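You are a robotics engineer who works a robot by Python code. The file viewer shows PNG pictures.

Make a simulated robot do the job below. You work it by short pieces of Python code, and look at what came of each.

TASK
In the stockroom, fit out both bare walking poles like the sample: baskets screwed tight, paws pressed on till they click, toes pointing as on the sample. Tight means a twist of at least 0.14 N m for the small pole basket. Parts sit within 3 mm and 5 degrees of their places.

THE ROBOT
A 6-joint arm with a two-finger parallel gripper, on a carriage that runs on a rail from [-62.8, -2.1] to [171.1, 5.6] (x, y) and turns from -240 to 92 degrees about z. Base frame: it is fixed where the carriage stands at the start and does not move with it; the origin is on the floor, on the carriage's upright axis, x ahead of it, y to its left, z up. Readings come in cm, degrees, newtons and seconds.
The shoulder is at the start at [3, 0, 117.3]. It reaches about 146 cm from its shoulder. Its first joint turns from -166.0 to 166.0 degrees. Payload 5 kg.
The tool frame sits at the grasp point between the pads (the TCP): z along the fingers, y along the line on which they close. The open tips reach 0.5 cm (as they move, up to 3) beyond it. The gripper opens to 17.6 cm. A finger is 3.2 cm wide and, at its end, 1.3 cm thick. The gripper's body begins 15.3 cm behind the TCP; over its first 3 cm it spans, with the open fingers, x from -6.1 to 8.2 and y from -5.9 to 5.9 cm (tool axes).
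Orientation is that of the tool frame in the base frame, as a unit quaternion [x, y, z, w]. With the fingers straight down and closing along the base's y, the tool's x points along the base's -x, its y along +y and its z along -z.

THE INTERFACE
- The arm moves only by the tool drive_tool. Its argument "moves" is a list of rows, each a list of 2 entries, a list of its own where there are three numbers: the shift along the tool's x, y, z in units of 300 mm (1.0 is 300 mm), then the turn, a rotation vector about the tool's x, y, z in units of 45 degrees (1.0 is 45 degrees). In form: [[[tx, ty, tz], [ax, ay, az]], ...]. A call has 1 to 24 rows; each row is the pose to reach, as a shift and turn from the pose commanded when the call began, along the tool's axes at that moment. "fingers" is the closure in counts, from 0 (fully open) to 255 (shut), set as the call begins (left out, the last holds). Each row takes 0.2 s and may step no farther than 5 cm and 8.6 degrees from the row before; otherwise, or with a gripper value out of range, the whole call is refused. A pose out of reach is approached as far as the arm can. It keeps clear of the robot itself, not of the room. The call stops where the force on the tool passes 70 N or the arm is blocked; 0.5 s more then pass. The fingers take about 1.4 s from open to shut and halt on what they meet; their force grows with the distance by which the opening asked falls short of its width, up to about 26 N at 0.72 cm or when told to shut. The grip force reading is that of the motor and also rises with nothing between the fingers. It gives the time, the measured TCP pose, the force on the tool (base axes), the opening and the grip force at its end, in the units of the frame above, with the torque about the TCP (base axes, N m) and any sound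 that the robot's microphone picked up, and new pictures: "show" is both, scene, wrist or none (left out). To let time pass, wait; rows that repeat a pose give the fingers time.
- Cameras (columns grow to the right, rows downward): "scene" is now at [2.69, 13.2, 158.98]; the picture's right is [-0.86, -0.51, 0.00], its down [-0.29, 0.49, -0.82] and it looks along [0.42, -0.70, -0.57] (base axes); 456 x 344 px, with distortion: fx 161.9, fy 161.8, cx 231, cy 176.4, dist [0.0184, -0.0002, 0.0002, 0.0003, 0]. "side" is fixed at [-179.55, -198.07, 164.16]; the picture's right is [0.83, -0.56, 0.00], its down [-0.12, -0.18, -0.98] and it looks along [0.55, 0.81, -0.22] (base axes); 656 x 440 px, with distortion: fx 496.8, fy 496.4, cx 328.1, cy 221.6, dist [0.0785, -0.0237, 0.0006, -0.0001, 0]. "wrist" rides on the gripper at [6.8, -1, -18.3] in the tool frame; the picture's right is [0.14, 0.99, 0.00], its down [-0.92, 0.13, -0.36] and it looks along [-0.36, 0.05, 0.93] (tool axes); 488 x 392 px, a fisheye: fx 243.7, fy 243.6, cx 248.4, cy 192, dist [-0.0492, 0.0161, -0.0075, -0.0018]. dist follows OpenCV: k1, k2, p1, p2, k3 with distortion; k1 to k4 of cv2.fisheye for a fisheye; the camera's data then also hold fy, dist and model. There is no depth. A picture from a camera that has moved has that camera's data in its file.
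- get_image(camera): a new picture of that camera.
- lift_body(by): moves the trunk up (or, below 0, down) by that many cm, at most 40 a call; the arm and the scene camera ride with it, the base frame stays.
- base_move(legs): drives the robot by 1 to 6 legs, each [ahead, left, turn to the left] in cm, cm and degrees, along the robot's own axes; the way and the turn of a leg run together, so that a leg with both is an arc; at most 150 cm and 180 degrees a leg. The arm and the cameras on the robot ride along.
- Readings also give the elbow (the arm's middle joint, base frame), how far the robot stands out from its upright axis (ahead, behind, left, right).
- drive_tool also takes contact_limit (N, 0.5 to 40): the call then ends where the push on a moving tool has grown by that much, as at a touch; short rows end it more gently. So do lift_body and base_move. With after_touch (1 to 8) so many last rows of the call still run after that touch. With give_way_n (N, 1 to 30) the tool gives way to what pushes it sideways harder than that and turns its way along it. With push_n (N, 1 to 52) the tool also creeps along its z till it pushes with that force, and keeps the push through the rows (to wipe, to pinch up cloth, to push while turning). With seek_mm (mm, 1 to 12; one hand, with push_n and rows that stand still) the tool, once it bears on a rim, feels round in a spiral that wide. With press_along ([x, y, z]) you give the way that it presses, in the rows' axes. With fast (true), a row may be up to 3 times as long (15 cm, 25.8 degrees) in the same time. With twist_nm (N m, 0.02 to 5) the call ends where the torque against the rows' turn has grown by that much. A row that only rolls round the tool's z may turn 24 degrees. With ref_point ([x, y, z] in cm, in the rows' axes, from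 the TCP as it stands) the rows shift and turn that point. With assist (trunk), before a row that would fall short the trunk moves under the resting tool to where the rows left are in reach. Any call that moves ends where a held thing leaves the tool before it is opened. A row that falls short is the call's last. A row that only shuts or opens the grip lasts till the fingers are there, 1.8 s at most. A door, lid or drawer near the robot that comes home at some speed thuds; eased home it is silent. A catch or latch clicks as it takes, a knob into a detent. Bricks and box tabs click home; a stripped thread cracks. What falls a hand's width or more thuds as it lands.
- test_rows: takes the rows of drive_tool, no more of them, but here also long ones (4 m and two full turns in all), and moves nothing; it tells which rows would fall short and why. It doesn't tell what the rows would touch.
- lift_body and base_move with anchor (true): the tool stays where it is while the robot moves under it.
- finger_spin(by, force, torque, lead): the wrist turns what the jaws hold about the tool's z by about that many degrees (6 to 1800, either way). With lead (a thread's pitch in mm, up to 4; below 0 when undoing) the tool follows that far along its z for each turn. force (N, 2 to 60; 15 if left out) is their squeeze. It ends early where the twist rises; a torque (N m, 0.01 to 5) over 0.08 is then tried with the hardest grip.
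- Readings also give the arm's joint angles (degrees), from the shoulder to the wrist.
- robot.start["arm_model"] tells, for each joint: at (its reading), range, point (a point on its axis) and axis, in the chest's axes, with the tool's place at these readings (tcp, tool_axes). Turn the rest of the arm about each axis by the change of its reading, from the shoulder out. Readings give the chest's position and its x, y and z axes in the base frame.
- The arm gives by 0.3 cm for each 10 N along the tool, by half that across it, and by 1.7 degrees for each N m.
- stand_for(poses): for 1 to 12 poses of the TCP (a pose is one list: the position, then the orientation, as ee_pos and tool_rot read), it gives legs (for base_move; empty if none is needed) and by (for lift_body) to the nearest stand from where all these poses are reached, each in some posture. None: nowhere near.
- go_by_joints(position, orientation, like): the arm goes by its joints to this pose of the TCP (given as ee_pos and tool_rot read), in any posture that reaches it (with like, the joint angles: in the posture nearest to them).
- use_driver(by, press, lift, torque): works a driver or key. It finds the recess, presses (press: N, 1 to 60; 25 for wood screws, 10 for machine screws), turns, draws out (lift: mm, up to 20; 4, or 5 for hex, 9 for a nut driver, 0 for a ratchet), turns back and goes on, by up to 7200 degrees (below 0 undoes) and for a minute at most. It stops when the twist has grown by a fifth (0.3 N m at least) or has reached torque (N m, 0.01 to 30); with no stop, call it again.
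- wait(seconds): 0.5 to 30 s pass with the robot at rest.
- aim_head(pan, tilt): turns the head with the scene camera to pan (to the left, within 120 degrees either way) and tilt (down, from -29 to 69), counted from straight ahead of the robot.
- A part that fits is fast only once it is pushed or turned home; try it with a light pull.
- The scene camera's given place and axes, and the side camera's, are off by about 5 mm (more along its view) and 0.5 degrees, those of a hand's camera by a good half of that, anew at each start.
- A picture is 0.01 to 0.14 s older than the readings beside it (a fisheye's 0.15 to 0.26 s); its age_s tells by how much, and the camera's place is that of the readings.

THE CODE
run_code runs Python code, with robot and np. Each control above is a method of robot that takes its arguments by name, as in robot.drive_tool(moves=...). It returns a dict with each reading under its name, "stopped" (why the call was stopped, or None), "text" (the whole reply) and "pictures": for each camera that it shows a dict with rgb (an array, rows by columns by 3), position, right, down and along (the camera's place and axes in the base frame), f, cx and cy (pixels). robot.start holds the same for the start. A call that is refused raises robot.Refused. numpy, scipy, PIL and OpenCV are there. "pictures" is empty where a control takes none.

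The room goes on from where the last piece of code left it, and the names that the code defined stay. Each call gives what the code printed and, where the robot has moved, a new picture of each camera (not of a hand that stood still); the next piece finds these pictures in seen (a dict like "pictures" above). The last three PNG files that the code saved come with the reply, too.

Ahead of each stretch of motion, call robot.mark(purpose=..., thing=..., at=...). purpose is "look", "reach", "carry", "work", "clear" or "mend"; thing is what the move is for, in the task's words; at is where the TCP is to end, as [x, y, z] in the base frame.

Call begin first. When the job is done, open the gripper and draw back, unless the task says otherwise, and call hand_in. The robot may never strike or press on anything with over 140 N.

Request:
begin()

```text
The code runs in /workdir/runs/start0.
time: 0.0
ee_pos: [29.62, -53.03, 114.52]
tool_rot: [0.0, 1.0, 0.0, 0.0]
force: [-0.1, 0.1, -0.1]
ft_torque: [0.0, -0.02, 0.0]
gripper_width: 17.59
grip_force: 0.0
joint angles: [63.3, 16.8, 0.0, 118.6, 0.0, 44.6, -63.3]
elbow: [13.51, -20.54, 177.98]
trunk travel left (down, up): [-14.0, 21.0]
robot x, y, heading: [-0.11, -0.22, 0.0]
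stands out: [194.5, 86.2, 34.6, 65.0]
chest position: [-0.07, 0.02, 117.31]
chest axes: [[1.0, 0.0, 0.0], [0.0, 1.0, 0.0], [0.0, 0.0, 1.0]]
head pan, tilt: [-59.0, 35.0]
at 0 s; pictures: scene, wrist, side
```

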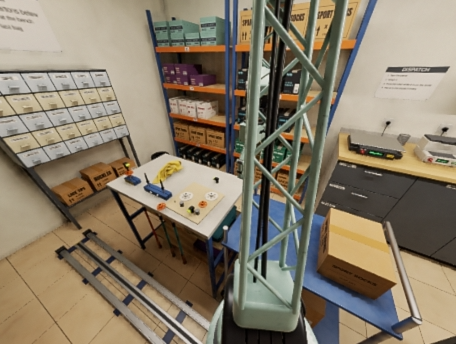

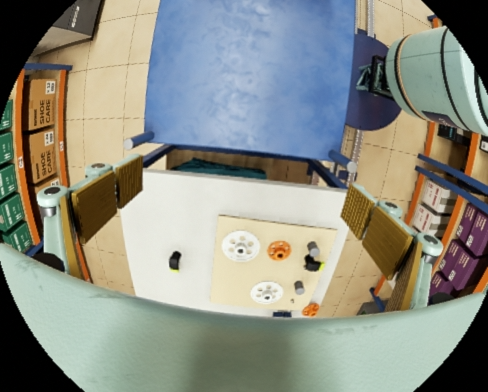

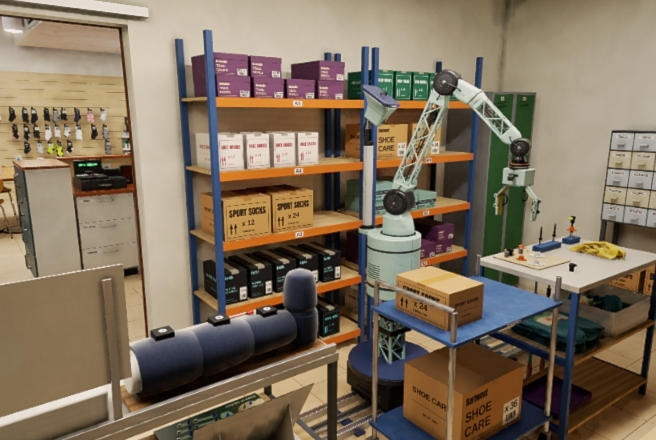

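```python
from PIL import Image
import cv2
print(robot.start.keys())
print(robot.start['arm_model'])
def save(img,name,box=None,s=3):
    a=np.array(img)
    if box: a=a[box[1]:box[3],box[0]:box[2]]
    Image.fromarray(a).resize((a.shape[1]*s,a.shape[0]*s),Image.BICUBIC).save(name)
P=robot.start['pictures']
for k in P: print(k,{a:b for a,b in P[k].items() if a!='rgb'})
save(P['scene']['rgb'],'a.png',(95,135,255,275),7)
save(P['wrist']['rgb'],'b.png',(150,190,350,330),6)
save(P['side']['rgb'],'c.png',(470,190,656,320),6)
```

```text
dict_keys(['stopped', 'text', 'time', 'ee_pos', 'tool_rot', 'force', 'ft_torque', 'gripper_width', 'grip_force', 'joint angles', 'elbow', 'trunk travel left (down, up)', 'robot x, y, heading', 'stands out', 'chest position', 'chest axes', 'head pan, tilt', 'pictures', 'arm_model'])
{'at': [63.34, 16.84, 0.0, 118.6, 0.0, 44.55, -63.34], 'range': [[-164.0, 164.0], [-84.0, 118.0], [0.0, 0.0], [2.0, 147.0], [-164.0, 164.0], [-115.0, 115.0], [-172.0, 172.0]], 'point': [[3.0, 0.0, -17.8], [3.0, 0.0, 0.0], [5.53, -5.05, 18.65], [13.38, -20.67, 60.87], [19.55, -32.97, 53.3], [29.62, -53.03, 30.51], [29.62, -53.03, 23.51]], 'axis': [[0.0, 0.0, -1.0], [0.8937, 0.4487, 0.0], [0.0, 0.0, 0.0], [0.8937, 0.4487, 0.0], [0.3148, -0.627, -0.7126], [0.8937, 0.4487, -0.0001], [0.0, -0.0001, -1.0]], 'slides': [False, False, False, False, False, False, False], 'tcp': [29.62, -53.03, -2.79], 'tool_axes': [[-1.0, -0.0001, 0.0], [-0.0001, 1.0, -0.0001], [0.0, -0.0001, -1.0]]}
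scene {'position': array([  2.69,  13.2 , 158.98]), 'right': array([-0.8574, -0.5147,  0.    ]), 'down': array([-0.295 ,  0.4913, -0.8195]), 'along': array([ 0.4218, -0.7026, -0.573 ]), 'f': 161.9, 'cx': 231.0, 'cy': 176.4, 'fy': 161.8, 'dist': array([ 0.0184, -0.0002,  0.0002,  0.0003,  0.    ]), 'model': 'radial', 'age_s': 0.047}
wrist {'position': array([ 22.92, -53.97, 132.64]), 'right': array([-0.1393,  0.9903, -0.0011]), 'down': array([0.9232, 0.1303, 0.3615]), 'along': array([ 0.3581,  0.0493, -0.9323]), 'f': 243.7, 'cx': 248.4, 'cy': 192.0, 'fy': 243.6, 'dist': array([-0.0492,  0.0161, -0.0075, -0.0018]), 'model': 'fisheye', 'age_s': 0.202}
side {'position': array([-179.55, -198.07,  164.16]), 'right': array([ 0.826 , -0.5636,  0.    ]), 'down': array([-0.1221, -0.179 , -0.9762]), 'along': array([ 0.5502,  0.8064, -0.2167]), 'f': 496.8, 'cx': 328.1, 'cy': 221.6, 'fy': 496.4, 'dist': array([ 0.0785, -0.0237,  0.0006, -0.0001,  0.    ]), 'model': 'radial', 'age_s': 0.093}
at 0 s; pictures: a.png, b.png, c.png
```

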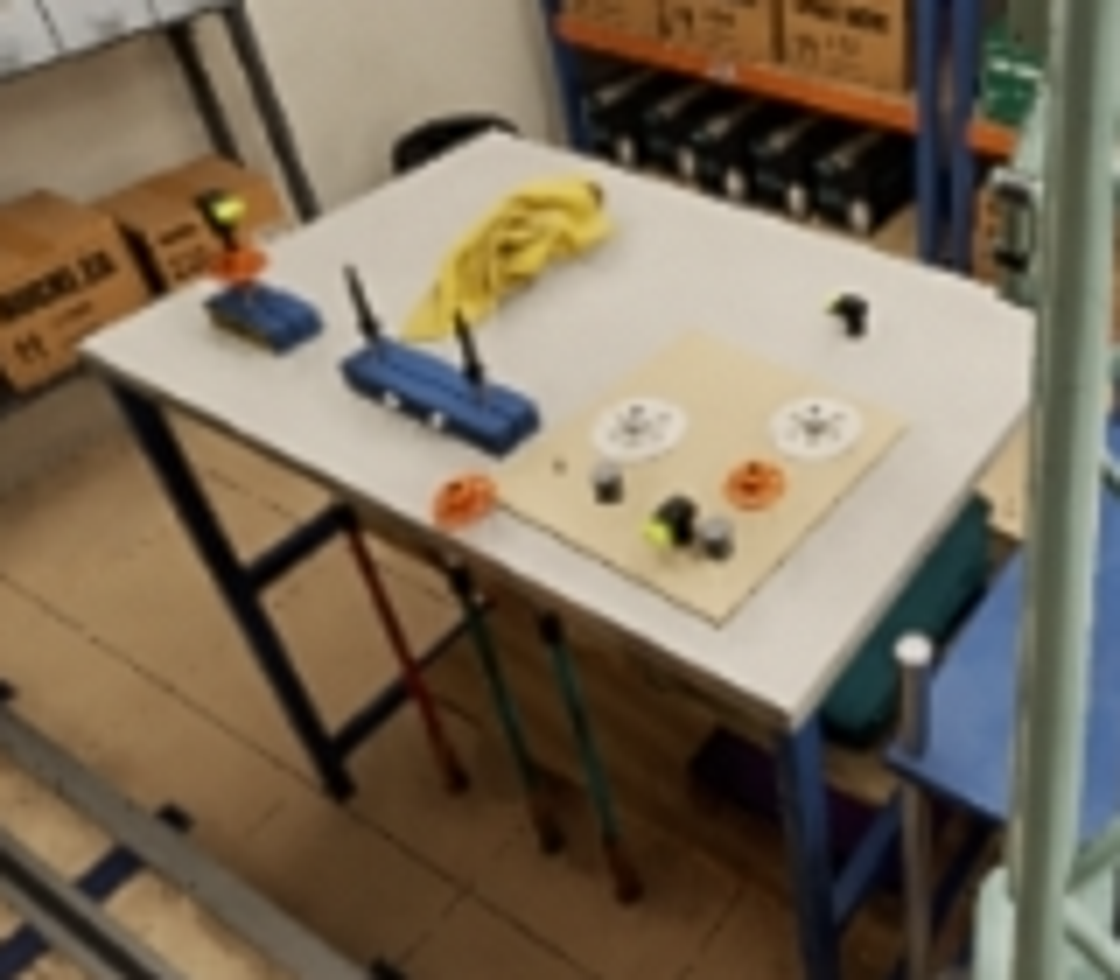

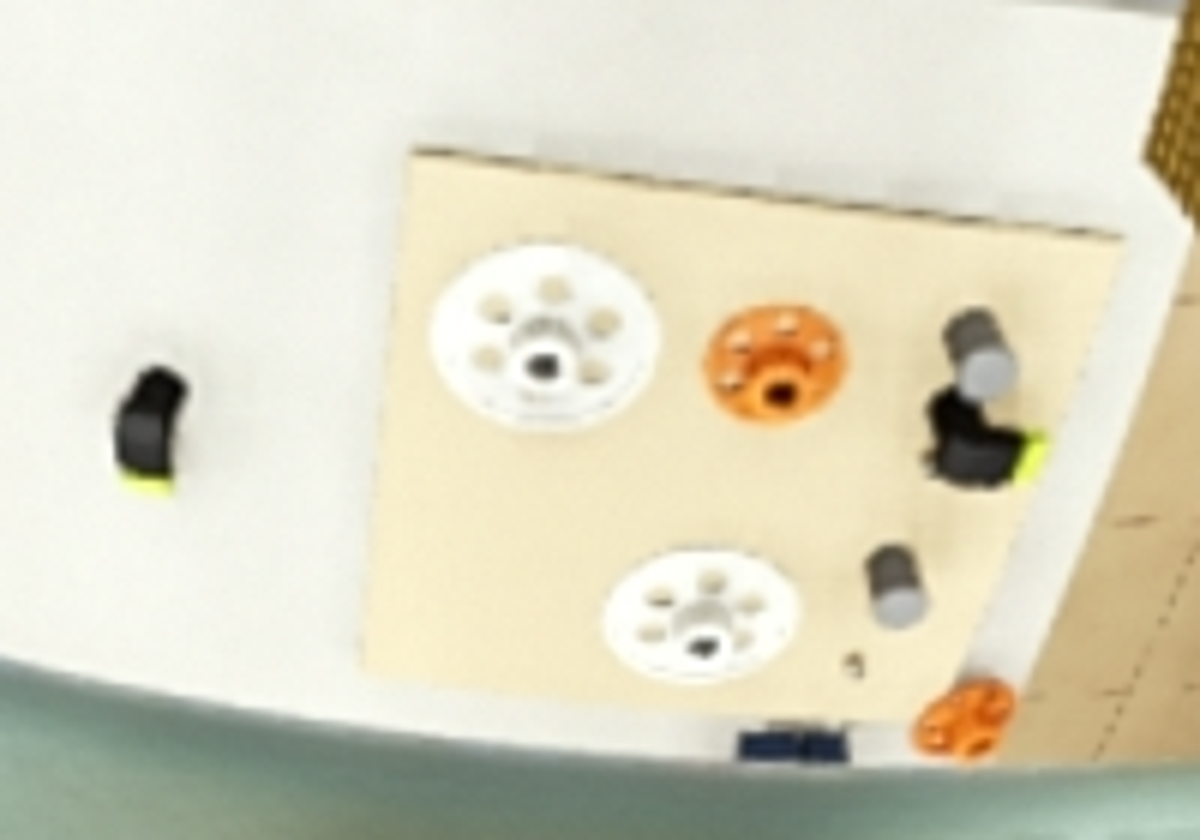

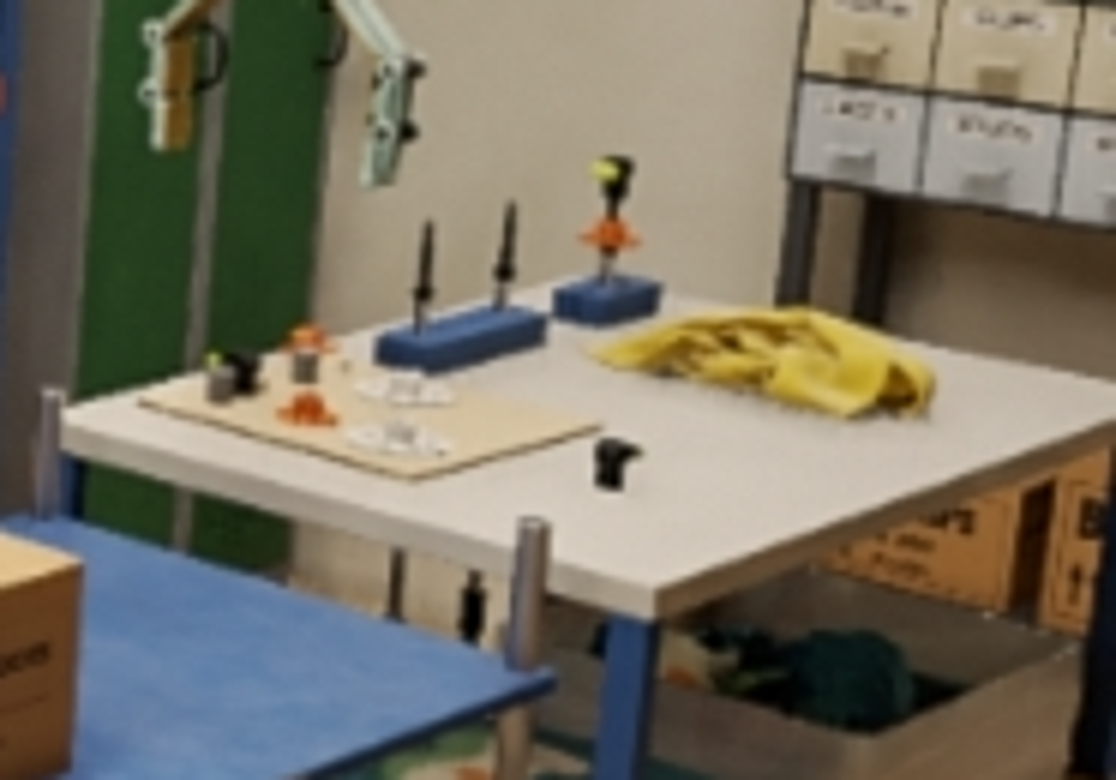

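```python
from scipy.spatial.transform import Rotation as Rot
def KD(c):
    return np.array([[c['f'],0,c['cx']],[0,c.get('fy',c['f']),c['cy']],[0,0,1.]]),np.array(c['dist'],float)
def CR(c):
    M=np.array([c['right'],c['down'],c['along']]).T
    u,s,vt=np.linalg.svd(M); return u@vt
def ray(c,u,v):
    K,D=KD(c); p=np.array([[[u,v]]],float)
    if c['model']=='fisheye': n=cv2.fisheye.undistortPoints(p,K,D)[0,0]
    else: n=cv2.undistortPoints(p,K,D)[0,0]
    d=CR(c)@np.array([n[0],n[1],1]); return np.array(c['position'],float),d/np.linalg.norm(d)
def proj(c,X):
    X=np.atleast_2d(np.array(X,float)); K,D=KD(c)
    q=((X-c['position'])@CR(c)).reshape(-1,1,3)
    if c['model']=='fisheye': p=cv2.fisheye.projectPoints(q,np.zeros(3),np.zeros(3),K,D)[0]
    else: p=cv2.projectPoints(q,np.zeros(3),np.zeros(3),K,D)[0]
    return p.reshape(-1,2)
def onz(c,u,v,z):
    o,d=ray(c,u,v); return o+d*(z-o[2])/d[2]
def tri(*obs):
    A=np.zeros((3,3));b=np.zeros(3);rs=[]
    for c,u,v in obs:
        o,d=ray(c,u,v);M=np.eye(3)-np.outer(d,d);A+=M;b+=M@o;rs.append((o,M))
    X=np.linalg.solve(A,b)
    return X.round(2),[round(float(np.linalg.norm(M@(X-o))),2) for o,M in rs]
np.set_printoptions(precision=2,suppress=True)
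S=lambda x,y:(P['scene'],95+(x+.5)/7-.5,135+(y+.5)/7-.5)
W=lambda x,y:(P['wrist'],150+(x+.5)/6-.5,190+(y+.5)/6-.5)
Dd=lambda x,y:(P['side'],470+(x+.5)/6-.5,190+(y+.5)/6-.5)
print('board c1',tri(S(720,622),W(1125,238),Dd(138,402)))
print('board c2',tri(S(908,425),W(412,152),Dd(412,478)))
print('board c3',tri(S(695,330),W(362,672),Dd(602,428)))
print('paw far',tri(S(850,305),W(146,440),Dd(615,447)))
print('paw near',tri(S(675,510),W(975,460),Dd(238,360)))
print('basket1',tri(S(756,470),W(780,392),Dd(308,395)))
print('basket2',tri(S(460,487),W(980,742),Dd(307,326)))
print('tip1',tri(S(459,310),Dd(429,220)))
print('tip2',tri(S(348,265),Dd(512,201)))
print('foot1',tri(S(482,402),Dd(419,330)))
print('foot2',tri(S(382,357),Dd(500,308)))
print('sample top',tri(S(218,195),Dd(618,158)))
print('sample toe',tri(S(229,211),Dd(603,170)))
print('sample basket',tri(S(237,265),Dd(610,238)))
print('table c',tri(S(790,715),Dd(62,415)))
for p in [(790,715),(80,347),(495,132),(1030,305)]: print(onz(*S(*p),80))
```

```text
board c1 (array([ 48.64, -28.12,  84.46]), [1.07, 0.86, 0.79])
board c2 (array([ 48.34, -56.16,  84.73]), [1.21, 1.3, 0.91])
board c3 (array([ 76.22, -56.51,  84.98]), [1.12, 1.15, 1.26])
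paw far (array([ 61.63, -65.71,  87.98]), [1.48, 1.38, 1.02])
paw near (array([ 57.05, -32.86,  88.39]), [1.12, 1.06, 1.23])
basket1 (array([ 55.25, -41.27,  87.29]), [1.0, 1.05, 1.01])
basket2 (array([ 76.38, -26.28,  87.13]), [0.93, 1.07, 0.98])
tip1 (array([ 81.91, -33.84,  99.36]), [0.89, 0.89])
tip2 (array([ 96.36, -33.23,  99.41]), [1.0, 1.0])
foot1 (array([ 82.53, -33.66,  88.35]), [1.05, 1.05])
foot2 (array([ 96.36, -33.21,  88.46]), [1.04, 1.04])
sample top (array([114.71, -32.84, 101.59]), [1.04, 1.04])
sample toe (array([112.96, -32.46, 100.48]), [1.05, 1.05])
sample basket (array([115.98, -32.33,  93.02]), [1.17, 1.17])
table c (array([ 40.3 , -25.13,  83.73]), [0.18, 0.18])
[ 41.99 -26.88  80.  ]
[139.95 -23.72  80.  ]
[142.76 -84.25  80.  ]
[ 51.81 -86.08  80.  ]
at 0 s; pictures: none, as the robot has not moved
```

```python
last=robot.start
views=[]
def pose(r=None):
    r=r or last
    return np.array(r['ee_pos'],float),Rot.from_quat(r['tool_rot'])
def Rdown(yaw): return Rot.from_euler('z',yaw,degrees=True)*Rot.from_quat([0,1,0,0])
def yaw_of(R):
    y=R.apply([0,1,0]); return np.degrees(np.arctan2(-y[0],y[1]))
def rep(r):
    global last
    last=r
    p,R=pose(r)
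    print('t',r['time'],'pos',p,'yaw %.1f'%yaw_of(R),'z',np.round(R.apply([0,0,1])[:2]*57.3,2),'F',r['force'],'T',r['ft_torque'],'w',r['gripper_width'],'gf',r['grip_force'],'j7',r['joint angles'][-1],'stop',r['stopped'])
    for l in r['text'].split('\n'):
        if any(k in l.lower() for k in('sound','click','thud','crack','heard')): print('  >>',l)
    return r
def rows_for(poses):
    p0,R0=pose()
    return [[(R0.inv().apply(np.array(p)-p0)/30).tolist(),(np.degrees((R0.inv()*R).as_rotvec())/45).tolist()] for p,R in poses]
def path(pts,R1=None,step=3.5,astep=7.5,nmin=2,smooth=True):
    p0,R0=pose()
    if R1 is None: R1=R0
    Q=np.array([p0]+[np.array(p,float) for p in pts])
    if smooth and len(Q)>2:
        out=[Q[0]]
        for i in range(1,len(Q)-1):
            a,b,c=Q[i-1],Q[i],Q[i+1]
            r=min(3.0,np.linalg.norm(b-a)*.45,np.linalg.norm(c-b)*.45)
            s=b+(a-b)/np.linalg.norm(a-b)*r;e=b+(c-b)/np.linalg.norm(c-b)*r
            for t in np.linspace(0,1,8): out.append((1-t)**2*s+2*t*(1-t)*b+t*t*e)
        out.append(Q[-1]);Q=np.array(out)
    L=np.r_[0,np.cumsum(np.linalg.norm(np.diff(Q,axis=0),axis=1))]
    rv=(R0.inv()*R1).as_rotvec();ang=np.degrees(np.linalg.norm(rv))
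    for n in range(nmin,25):
        w=np.minimum(np.minimum(np.arange(1,n+1),np.arange(n,0,-1))/2.5,1);s=np.cumsum(w)/w.sum();m=w.max()/w.sum()
        if m*L[-1]<=step and m*ang<=astep: break
    return [(np.array([np.interp(t*L[-1],L,Q[:,k]) for k in range(3)]) if L[-1]>1e-6 else p0,R0*Rot.from_rotvec(rv*t)) for t in s]
def go(pts,R1=None,step=3.5,astep=7.5,nmin=2,hold=0,**kw):
    ps=path(pts,R1,step,astep,nmin); ps+=[ps[-1]]*hold
    return rep(robot.drive_tool(moves=rows_for(ps),**kw))
def snap(cam='wrist',n=4):
    ims=[robot.get_image(camera=cam)['pictures'][cam] for i in range(n+1)][1:]
    c=dict(ims[-1]);c['rgb']=np.mean([np.array(i['rgb'],float) for i in ims],0).round().astype(np.uint8)
    if cam=='wrist':
        c['tcp'],c['R']=pose();c['w']=last['gripper_width'];views.append(c);print('view',len(views)-1)
    return c
v0=snap();sc0=snap('scene',8);sd0=snap('side',8)
robot.mark(purpose='reach',thing='small pole basket',at=[76.4,-26.3,88.5])
go([[56,-39,110]],Rdown(-30),fingers=185)
v1=snap();save(v1['rgb'],'a.png',None,2)
```

```text
view 0
t 2.7 pos [ 56.22 -38.84 109.88] yaw -30.3 z [-0.03 -0.11] F [-0.8, 0.8, 0.1] T [0.03, -0.08, 0.04] w 4.89 gf 0.0 j7 -5.8 stop None
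view 1
at 3 s; pictures: scene, wrist, side, a.png
```

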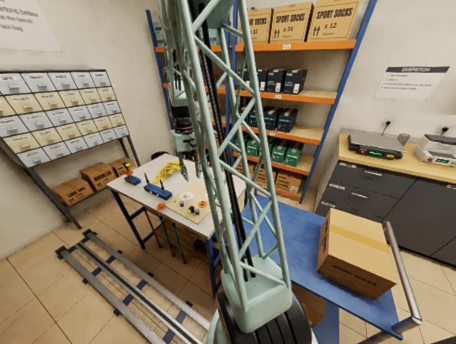

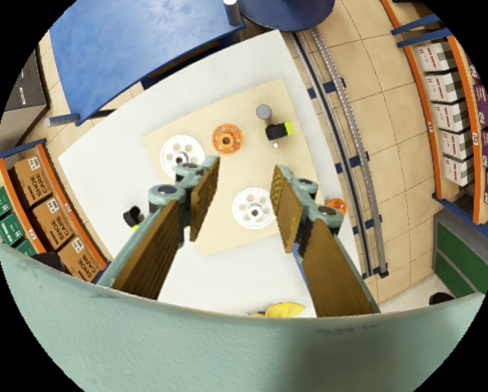

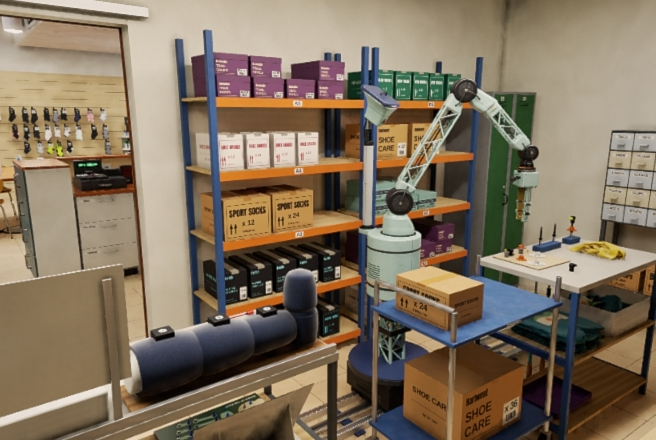

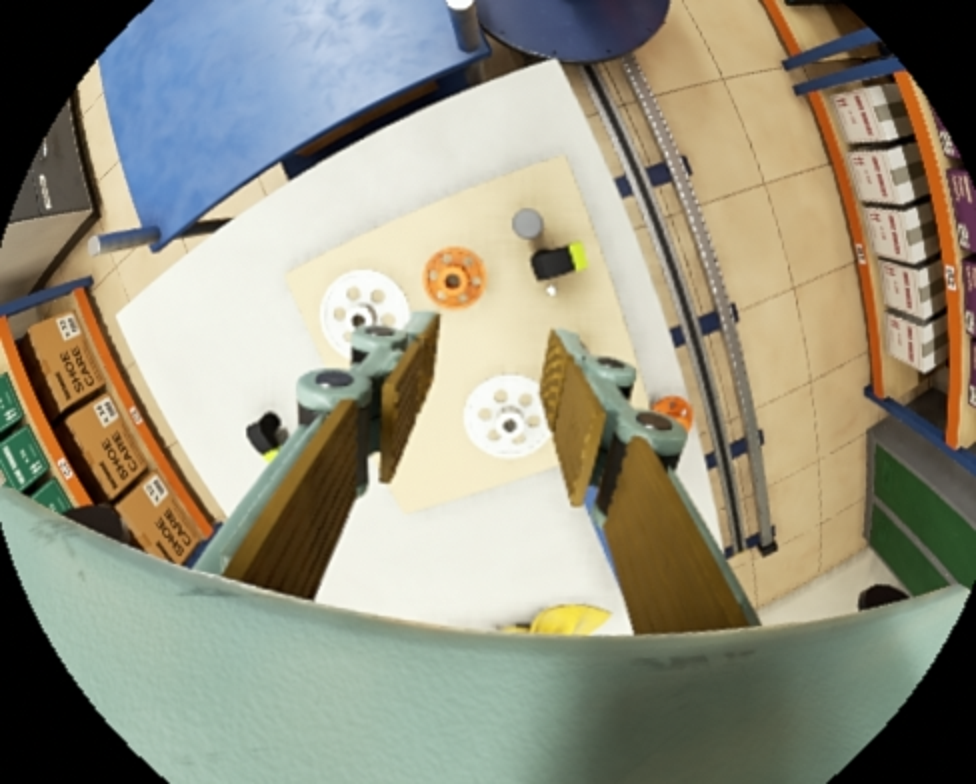

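```python
def zoom(c,name,box,s=6,pts=None,grid=10,gamma=1):
    a=np.array(c['rgb'])[box[1]:box[3],box[0]:box[2]]
    if gamma!=1: a=(255*(a/255.)**gamma).astype(np.uint8)
    a=cv2.resize(a,None,fx=s,fy=s,interpolation=cv2.INTER_CUBIC)
    X=lambda u:int(round((u-box[0]+.5)*s-.5));Y=lambda v:int(round((v-box[1]+.5)*s-.5))
    for u in range(-(-box[0]//grid)*grid,box[2],grid):
        cv2.line(a,(X(u),0),(X(u),8),(255,0,0),1);cv2.putText(a,str(u),(X(u)-12,20),0,.4,(255,0,0),1)
        for v in range(-(-box[1]//grid)*grid,box[3],grid): cv2.circle(a,(X(u),Y(v)),1,(0,120,255),-1)
    for v in range(-(-box[1]//grid)*grid,box[3],grid):
        cv2.line(a,(0,Y(v)),(8,Y(v)),(255,0,0),1);cv2.putText(a,str(v),(10,Y(v)+4),0,.4,(255,0,0),1)
    if pts is not None:
        for u,v in pts: cv2.circle(a,(X(u),Y(v)),1,(255,0,255),-1)
    if name: Image.fromarray(a).save(name)
    return a
zoom(v1,'a.png',(180,90,320,200),8)
zoom(v1,'b.png',(170,140,360,270),6)
sd1=snap('side',8)
zoom(sd1,'c.png',(495,190,595,280),11)
```

```text
at 3 s; pictures: a.png, b.png, c.png
```

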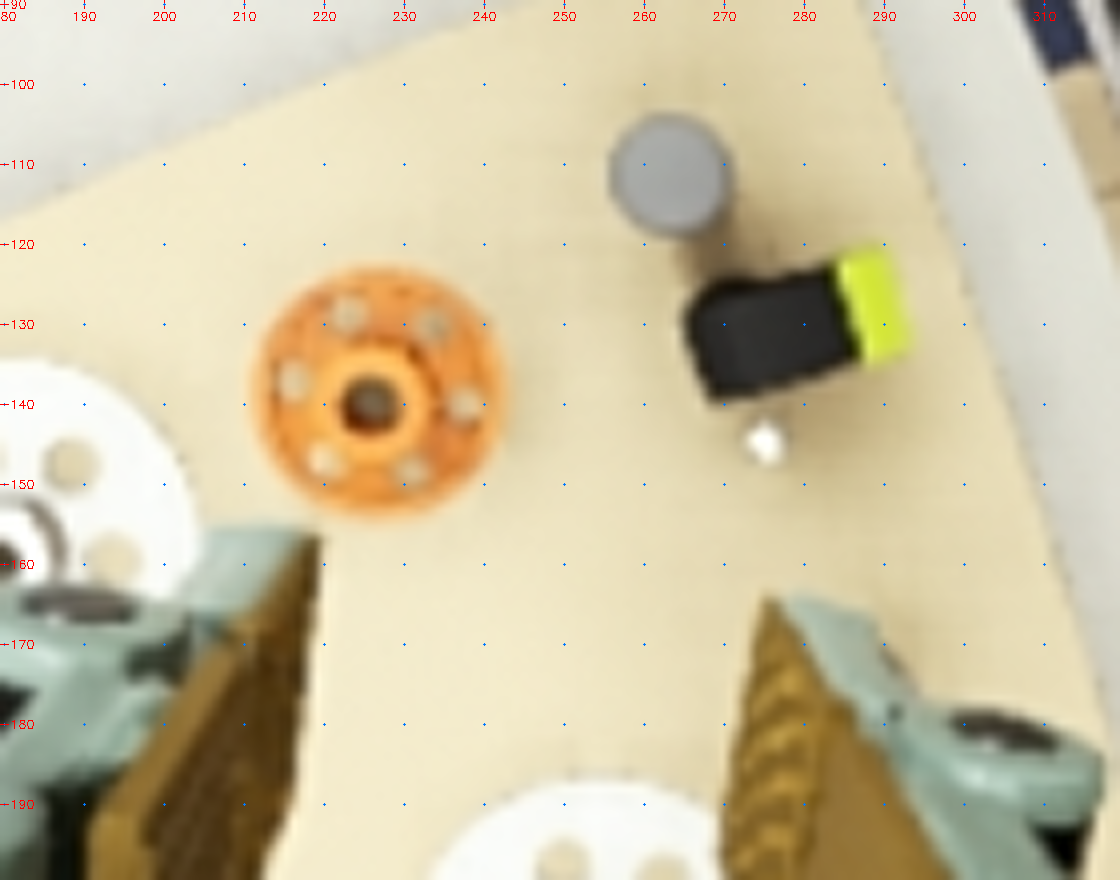

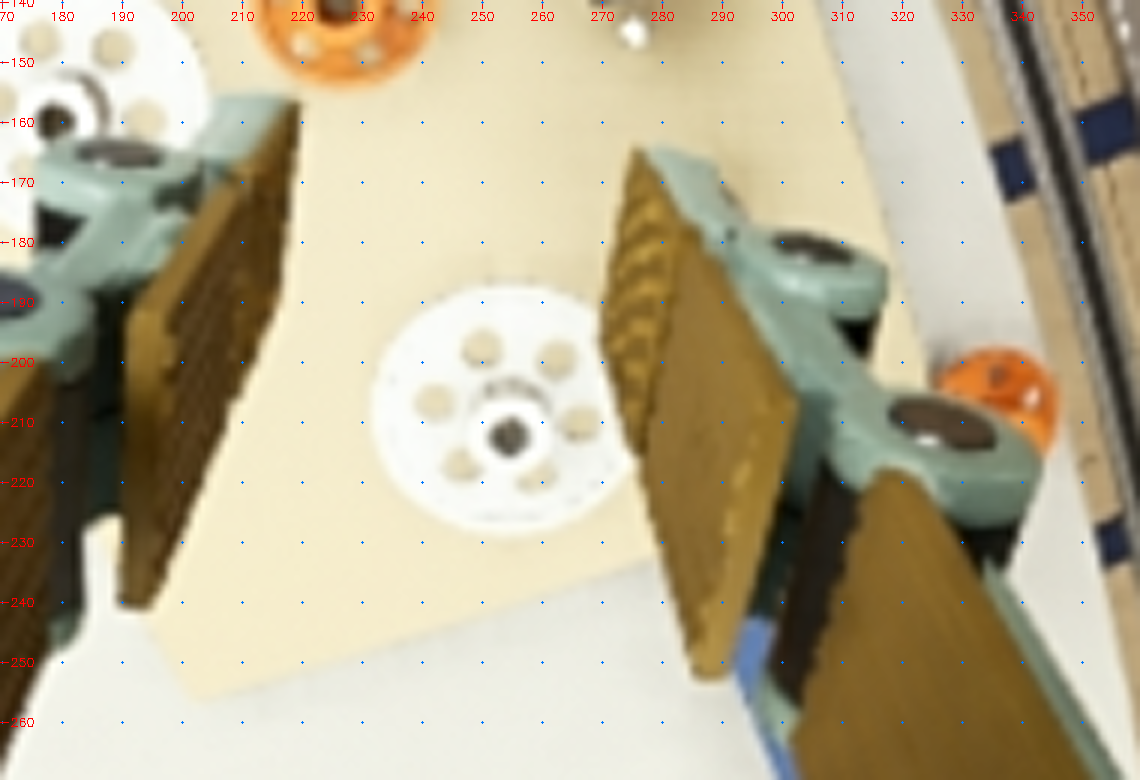

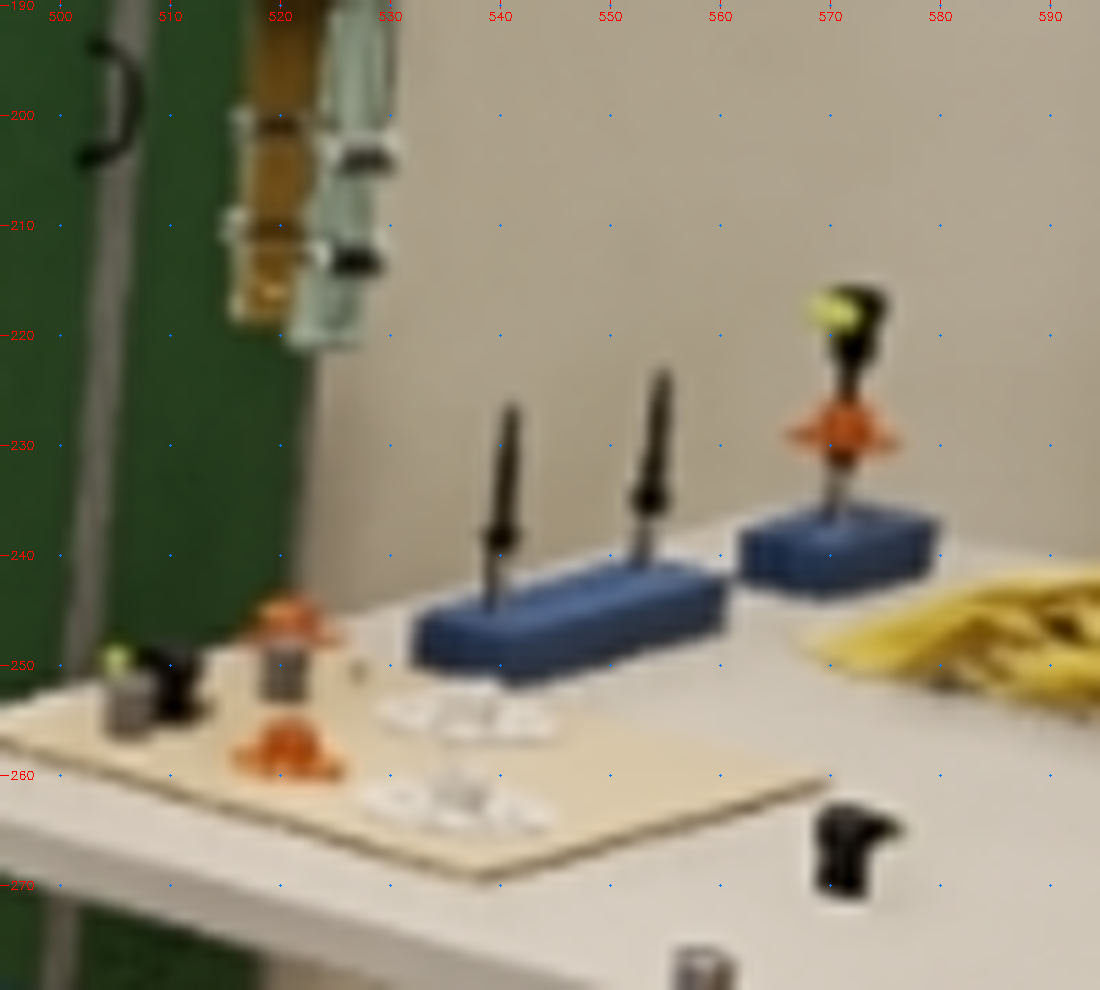

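```python
def tray(c,u,v):
    o,d=ray(c,u,v); return c['R'].inv().apply(o-c['tcp']),c['R'].inv().apply(d)
for uv,y in [((219.5,156.5),-2.445),((275.5,164),2.445),((216.3,188),-2.445),((269.5,196),2.445)]:
    o,d=tray(v1,*uv);print(o,o+d*(y-o[1])/d[1],o+d*(2.8-o[2])/d[2])
w0=lambda x,y:(v0,)+W(x,y)[1:]
print('b1 hole',tri(w0(780,393),(v1,225.6,140.2)))
print('w1 hole',tri(w0(543,366),(v1,179,159.8)))
print('w2 hole',tri(w0(703,647),(v1,254.4,212.4)))
print('cap',tri(w0(988,372),(v1,263.4,111.4)))
print('corner',tri(w0(412,152),(v1,143,136)),tri(w0(1125,238),(v1,282.5,77.5)),tri(w0(362,672),(v1,202,256.5)))
print('b2',tri(w0(965,717),(v1,335,208)))
for c in (v0,v1):
    print(c['R'].inv().apply(c['position']-c['tcp']),(c['R'].inv()*Rot.from_matrix(CR(c))).as_rotvec(degrees=True))
```

```text
[  6.6   -0.99 -18.19] [ 2.67 -2.45 -2.04] [ 1.49 -2.88  2.8 ]
[  6.6   -0.99 -18.19] [1.02 2.44 4.8 ] [1.51 2.15 2.8 ]
[  6.6   -0.99 -18.19] [ 0.29 -2.44 -1.89] [-1.52 -2.86  2.8 ]
[  6.6   -0.99 -18.19] [-2.43  2.44  4.88] [-1.61  2.14  2.8 ]
b1 hole (array([ 54.47, -42.42,  87.7 ]), [0.01, 0.01])
w1 hole (array([ 54.36, -51.45,  87.67]), [0.03, 0.03])
w2 hole (array([ 68.55, -42.82,  87.94]), [0.04, 0.04])
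cap (array([ 52.27, -34.77,  88.39]), [0.04, 0.04])
corner (array([ 47.39, -57.18,  85.06]), [0.1, 0.1]) (array([ 47.88, -29.13,  84.7 ]), [0.07, 0.07]) (array([ 75.37, -57.68,  85.62]), [0.15, 0.15])
b2 (array([ 75.23, -27.93,  85.56]), [0.17, 0.17])
[  6.7   -0.94 -18.12] [-17.39 -15.2   80.98]
[  6.6   -0.99 -18.19] [-17.44 -15.27  80.85]
at 3 s; pictures: none, as the robot has not moved
```

```python
Rtc=(v0['R'].inv()*Rot.from_matrix(CR(v0))); ptc=np.array([6.7,-0.96,-18.2])
def vcam(p,R):
    c=dict(v1);M=(R*Rtc).as_matrix();c['position']=np.array(p)+R.apply(ptc);c['right'],c['down'],c['along']=M.T;return c
a=v1['rgb'].copy();a=cv2.resize(a,None,fx=2,fy=2)
for yaw,col in [(-30,(255,0,0)),(-55,(0,160,0)),(-80,(0,0,255)),(-100,(255,0,255))]:
    c=vcam([75.4,-27.4,106],Rdown(yaw))
    for xy in [(81.3,-34.8),(95.6,-34.4),(114.5,-33.8)]:
        q=(proj(c,[[*xy,99.5],[*xy,92]])*2).astype(int)
        cv2.line(a,tuple(q[0]),tuple(q[1]),col,2);cv2.putText(a,str(yaw),tuple(q[0]),0,.5,col,1)
Image.fromarray(a).save('a.png')
```

```text
at 3 s; pictures: a.png
```

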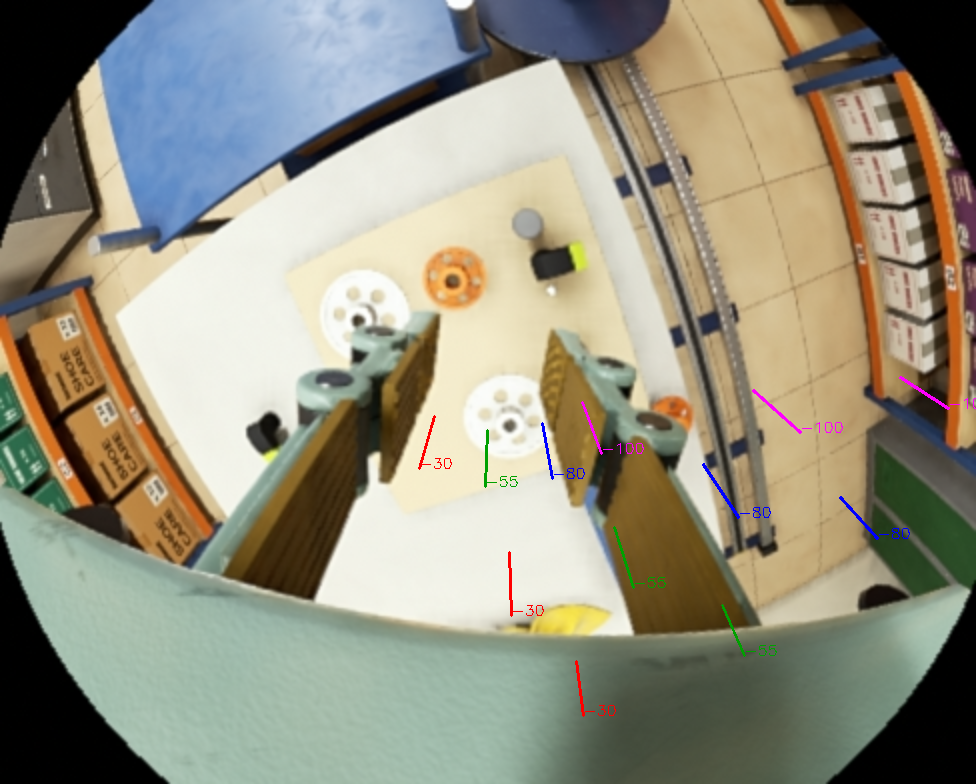

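```python
go([[75.3,-27.5,105]],Rdown(-78))
v2=snap();save(v2['rgb'],'a.png',None,2)
zoom(v2,'b.png',(200,90,320,260),6)
zoom(v2,'c.png',(330,200,470,310),8)
```

```text
t 5.0 pos [ 74.91 -27.51 105.23] yaw -78.1 z [-0.57  0.02] F [-0.3, -0.3, 0.0] T [0.08, 0.0, -0.01] w 4.89 gf 0.0 j7 57.2 stop None
view 2
at 5 s; pictures: scene, wrist, side, a.png, b.png, c.png
```

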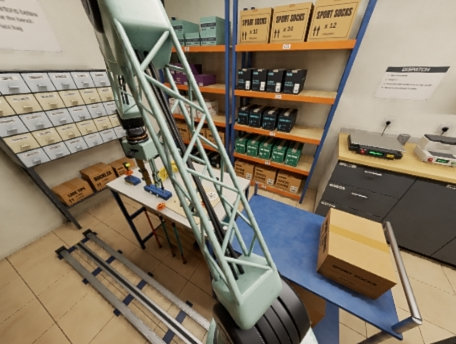

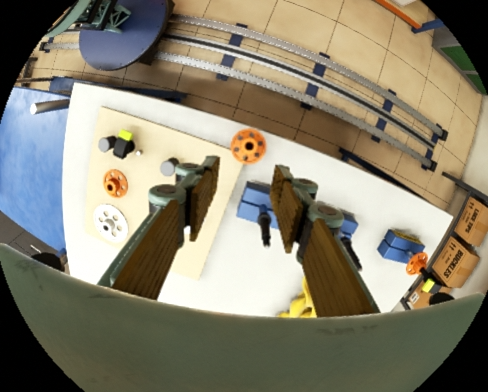

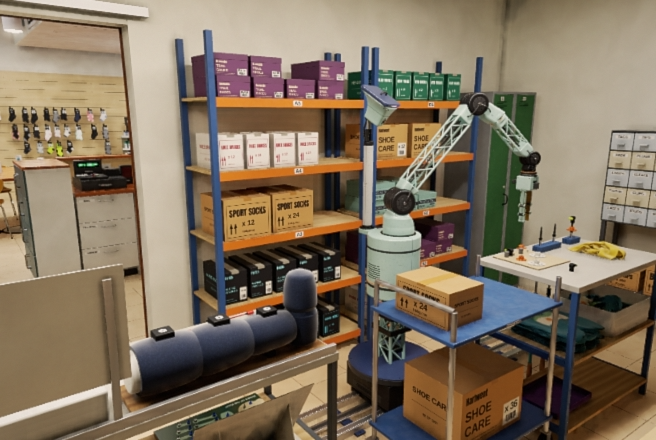

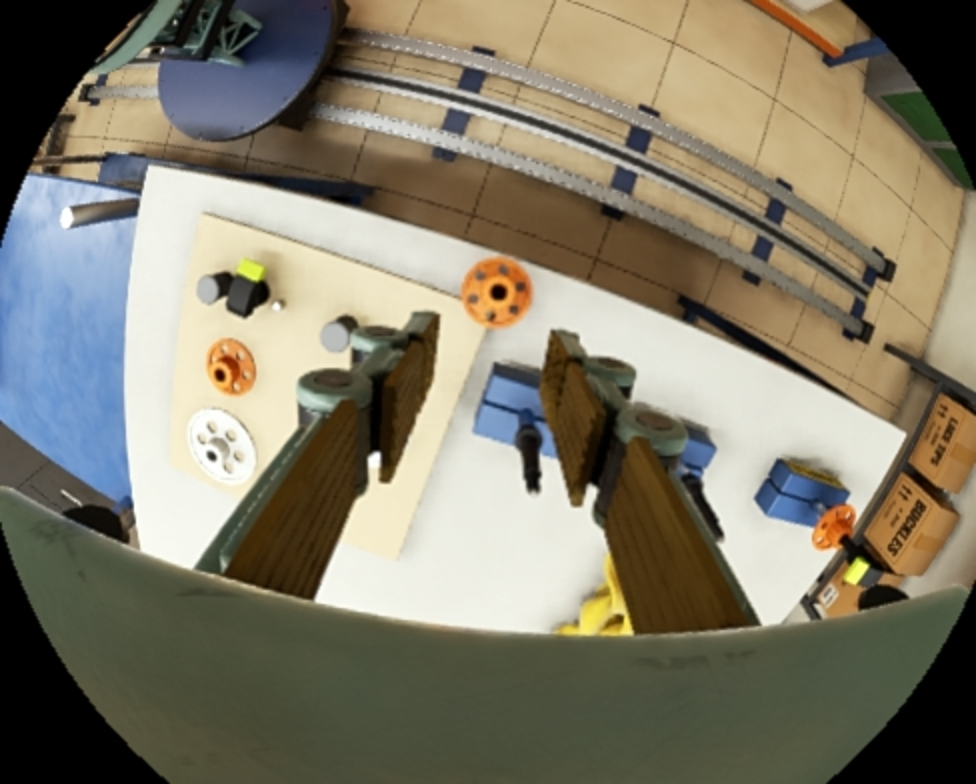

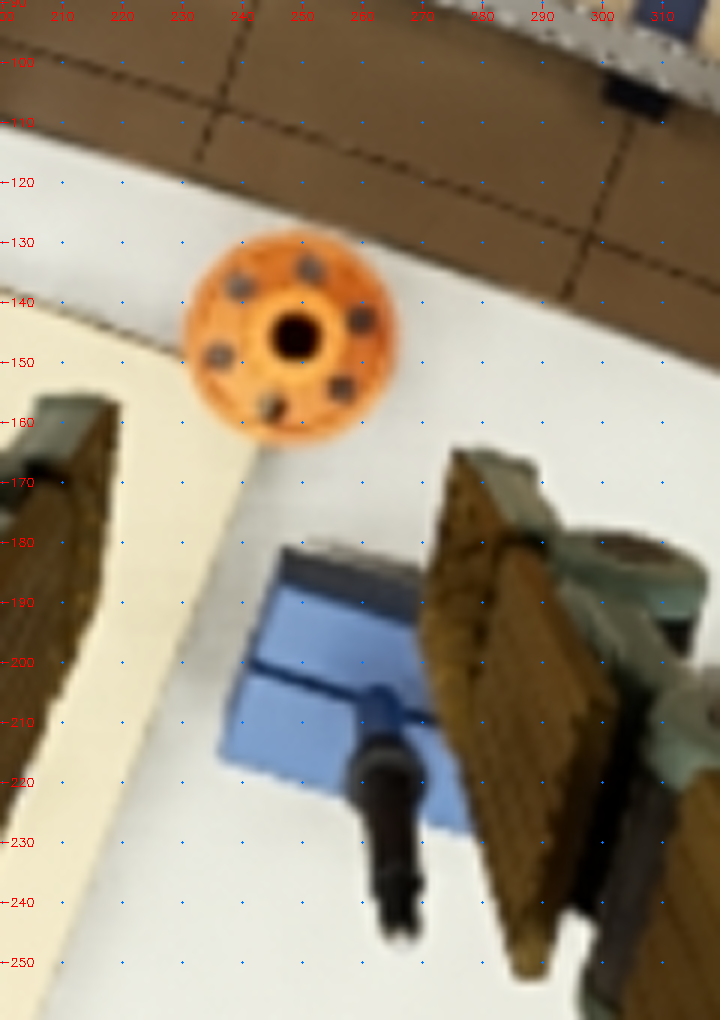

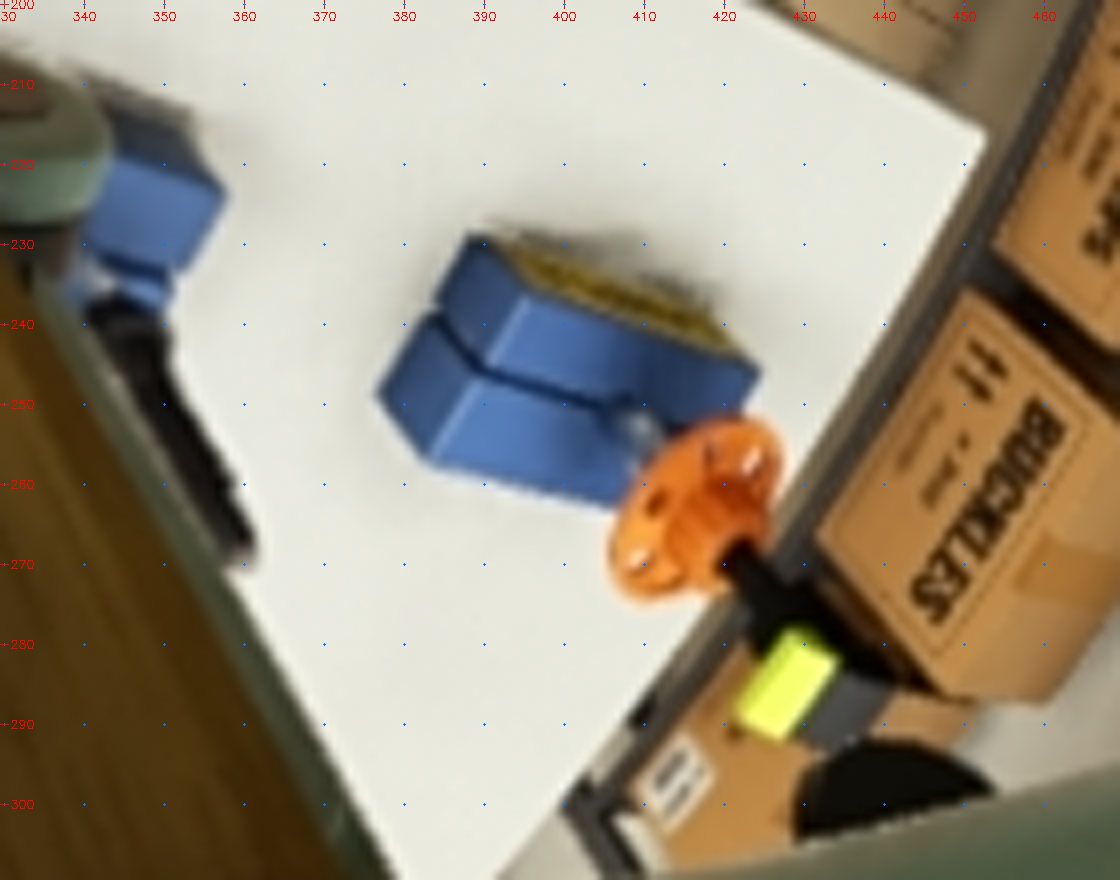

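```python
AM=robot.start['arm_model']
def fk(r):
    q=np.array(r['joint angles'])-AM['at'];p=np.array(AM['tcp']);R=Rot.from_matrix(np.array(AM['tool_axes']).T)
    for i in range(6,-1,-1):
        ax=np.array(AM['axis'][i])
        if not ax.any(): continue
        Q=Rot.from_rotvec(ax/np.linalg.norm(ax)*np.radians(q[i]));o=np.array(AM['point'][i]);p=o+Q.apply(p-o);R=Q*R
    return p+[0,0,r['chest position'][2]],R
def T(p,R):
    M=np.eye(4);M[:3,:3]=R.as_matrix();M[:3,3]=p;return M
def unT(M): return M[:3,3].copy(),Rot.from_matrix(M[:3,:3])
def sh(n,p,R): print(n,p,'yaw %.2f'%yaw_of(R),np.round(R.apply([0,0,1])[:2]*57.3,2))
inv=np.linalg.inv
Ttc=T([6.8,-1,-18.3],Rtc)
def Tc(c): return T(c['position'],Rot.from_matrix(CR(c)))
C0=T(v0['tcp'],v0['R']);C1=C0@inv(C0)@T([56,-39,110],Rdown(-30));C2=C1@inv(T(v1['tcp'],v1['R']))@T([75.3,-27.5,105],Rdown(-78))
for c,C in zip(views,(C0,C1,C2)):
    sh('read',c['tcp'],c['R']);sh('cam ',*unT(Tc(c)@inv(Ttc)));sh('cmd ',*unT(C))
sh('fk',*fk(last));print(last['text'])
r=robot.get_image(camera='wrist');print(r['text'],r.keys(),r['pictures']['wrist']['position'],v2['position'])
```

```text
read [ 29.62 -53.03 114.52] yaw -0.00 [0. 0.]
cam  [ 29.72 -52.97 114.34] yaw 0.00 [-0. -0.]
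cmd  [ 29.62 -53.03 114.52] yaw -0.00 [0. 0.]
read [ 56.22 -38.84 109.88] yaw -30.27 [-0.03 -0.11]
cam  [ 56.42 -38.94 109.78] yaw -30.16 [ 0.03 -0.17]
cmd  [ 56. -39. 110.] yaw -30.00 [0. 0.]
read [ 74.91 -27.51 105.23] yaw -78.14 [-0.57  0.02]
cam  [ 75.14 -27.54 105.06] yaw -78.01 [-0.43  0.11]
cmd  [ 75.03 -27.56 105.15] yaw -77.73 [0.03 0.11]
fk [ 74.9  -27.55 105.16] yaw -77.95 [-0.52  0.04]
time: 5.0
ee_pos: [74.91, -27.51, 105.23]
tool_rot: [0.63, 0.776, -0.003, -0.004]
force: [-0.3, -0.3, 0.0]
ft_torque: [0.08, 0.0, -0.01]
gripper_width: 4.89
grip_force: 0.0
joint angles: [20.9, 34.6, 0.0, 99.9, -0.2, 46.0, 57.2]
elbow: [40.91, -14.42, 168.42]
joints allow a turn about the tool's z of: [110.0, -230.0]
trunk travel left (down, up): [-14.0, 21.0]
robot x, y, heading: [-0.11, -0.22, 0.0]
stands out: [194.5, 86.2, 34.6, 33.8]
chest position: [-0.08, -0.0, 117.31]
chest axes: [[1.0, -0.0002, 0.0001], [0.0002, 1.0, 0.0002], [-0.0001, -0.0002, 1.0]]
head pan, tilt: [-59.0, 35.0]
taken dict_keys(['stopped', 'text', 'taken', 'pictures']) [ 72.89 -21.13 123.39] [ 72.89 -21.13 123.39]
at 5 s; pictures: none, as the robot has not moved
```

```python
from scipy.optimize import least_squares
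CMD=C2.copy()
sift=cv2.SIFT_create(contrastThreshold=0.015)
def feats(c):
    if 'kp' not in c:
        g=cv2.resize(cv2.cvtColor(c['rgb'],cv2.COLOR_RGB2GRAY),None,fx=2,fy=2,interpolation=cv2.INTER_CUBIC)
        m=np.zeros(g.shape,np.uint8);cv2.circle(m,(496,384),480,255,-1);m[600:]=0
        k,d=sift.detectAndCompute(g,m)
        uv=(np.array([q.pt for q in k])-.25+.5)/2-.5
        K,D=KD(c);n=cv2.fisheye.undistortPoints(uv.reshape(-1,1,2),K,D)[:,0];n=np.c_[n,np.ones(len(n))]
        c['kp']=uv;c['des']=d;c['n']=n/np.linalg.norm(n,axis=1)[:,None]
def nvec(u,v):
    K,D=KD(v0);n=cv2.fisheye.undistortPoints(np.array([[[u,v]]],float),K,D)[0,0];n=np.r_[n,1];return n/np.linalg.norm(n)
def dT(x): return T(x[:3],Rot.from_rotvec(np.radians(x[3:6])))
def epi(A,B,na,nb):
    da=na@A[:3,:3].T;db=nb@B[:3,:3].T;b=B[:3,3]-A[:3,3];b=b/np.linalg.norm(b)
    e=np.einsum('ij,ij->i',np.cross(b,da),db)
    return 244*e/np.sqrt(np.sum(np.cross(b,da)**2,1)+np.sum(np.cross(b,db)**2,1))
MT={}
def match(i,j):
    a,b=views[i],views[j];feats(a);feats(b)
    ms=cv2.BFMatcher().knnMatch(a['des'],b['des'],k=2)
    ms=[(m.queryIdx,m.trainIdx) for m,n in ms if m.distance<.75*n.distance]
    if not ms: return
    ia,ib=np.array(ms).T
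    e=epi(Tc(a),Tc(b),a['n'][ia],b['n'][ib]);ok=(abs(e)<3)&(np.linalg.norm(a['kp'][ia]-b['kp'][ib],axis=1)>3)
    MT[i,j]=(a['n'][ia[ok]],b['n'][ib[ok]]);return ok.sum(),np.median(abs(e[ok]))
for ij in [(0,1),(1,2),(0,2)]: print(ij,match(*ij))
zoom(v2,'a.png',(85,115,185,235),8)
zoom(v2,'b.png',(180,145,310,260),9,gamma=.7)
zoom(v0,'c.png',(160,210,330,320),7)
```

```text
(0, 1) (np.int64(55), np.float64(0.48775878164295156))
(1, 2) (np.int64(25), np.float64(2.123967067809652))
(0, 2) (np.int64(2), np.float64(1.4923143601680986))
at 5 s; pictures: a.png, b.png, c.png
```

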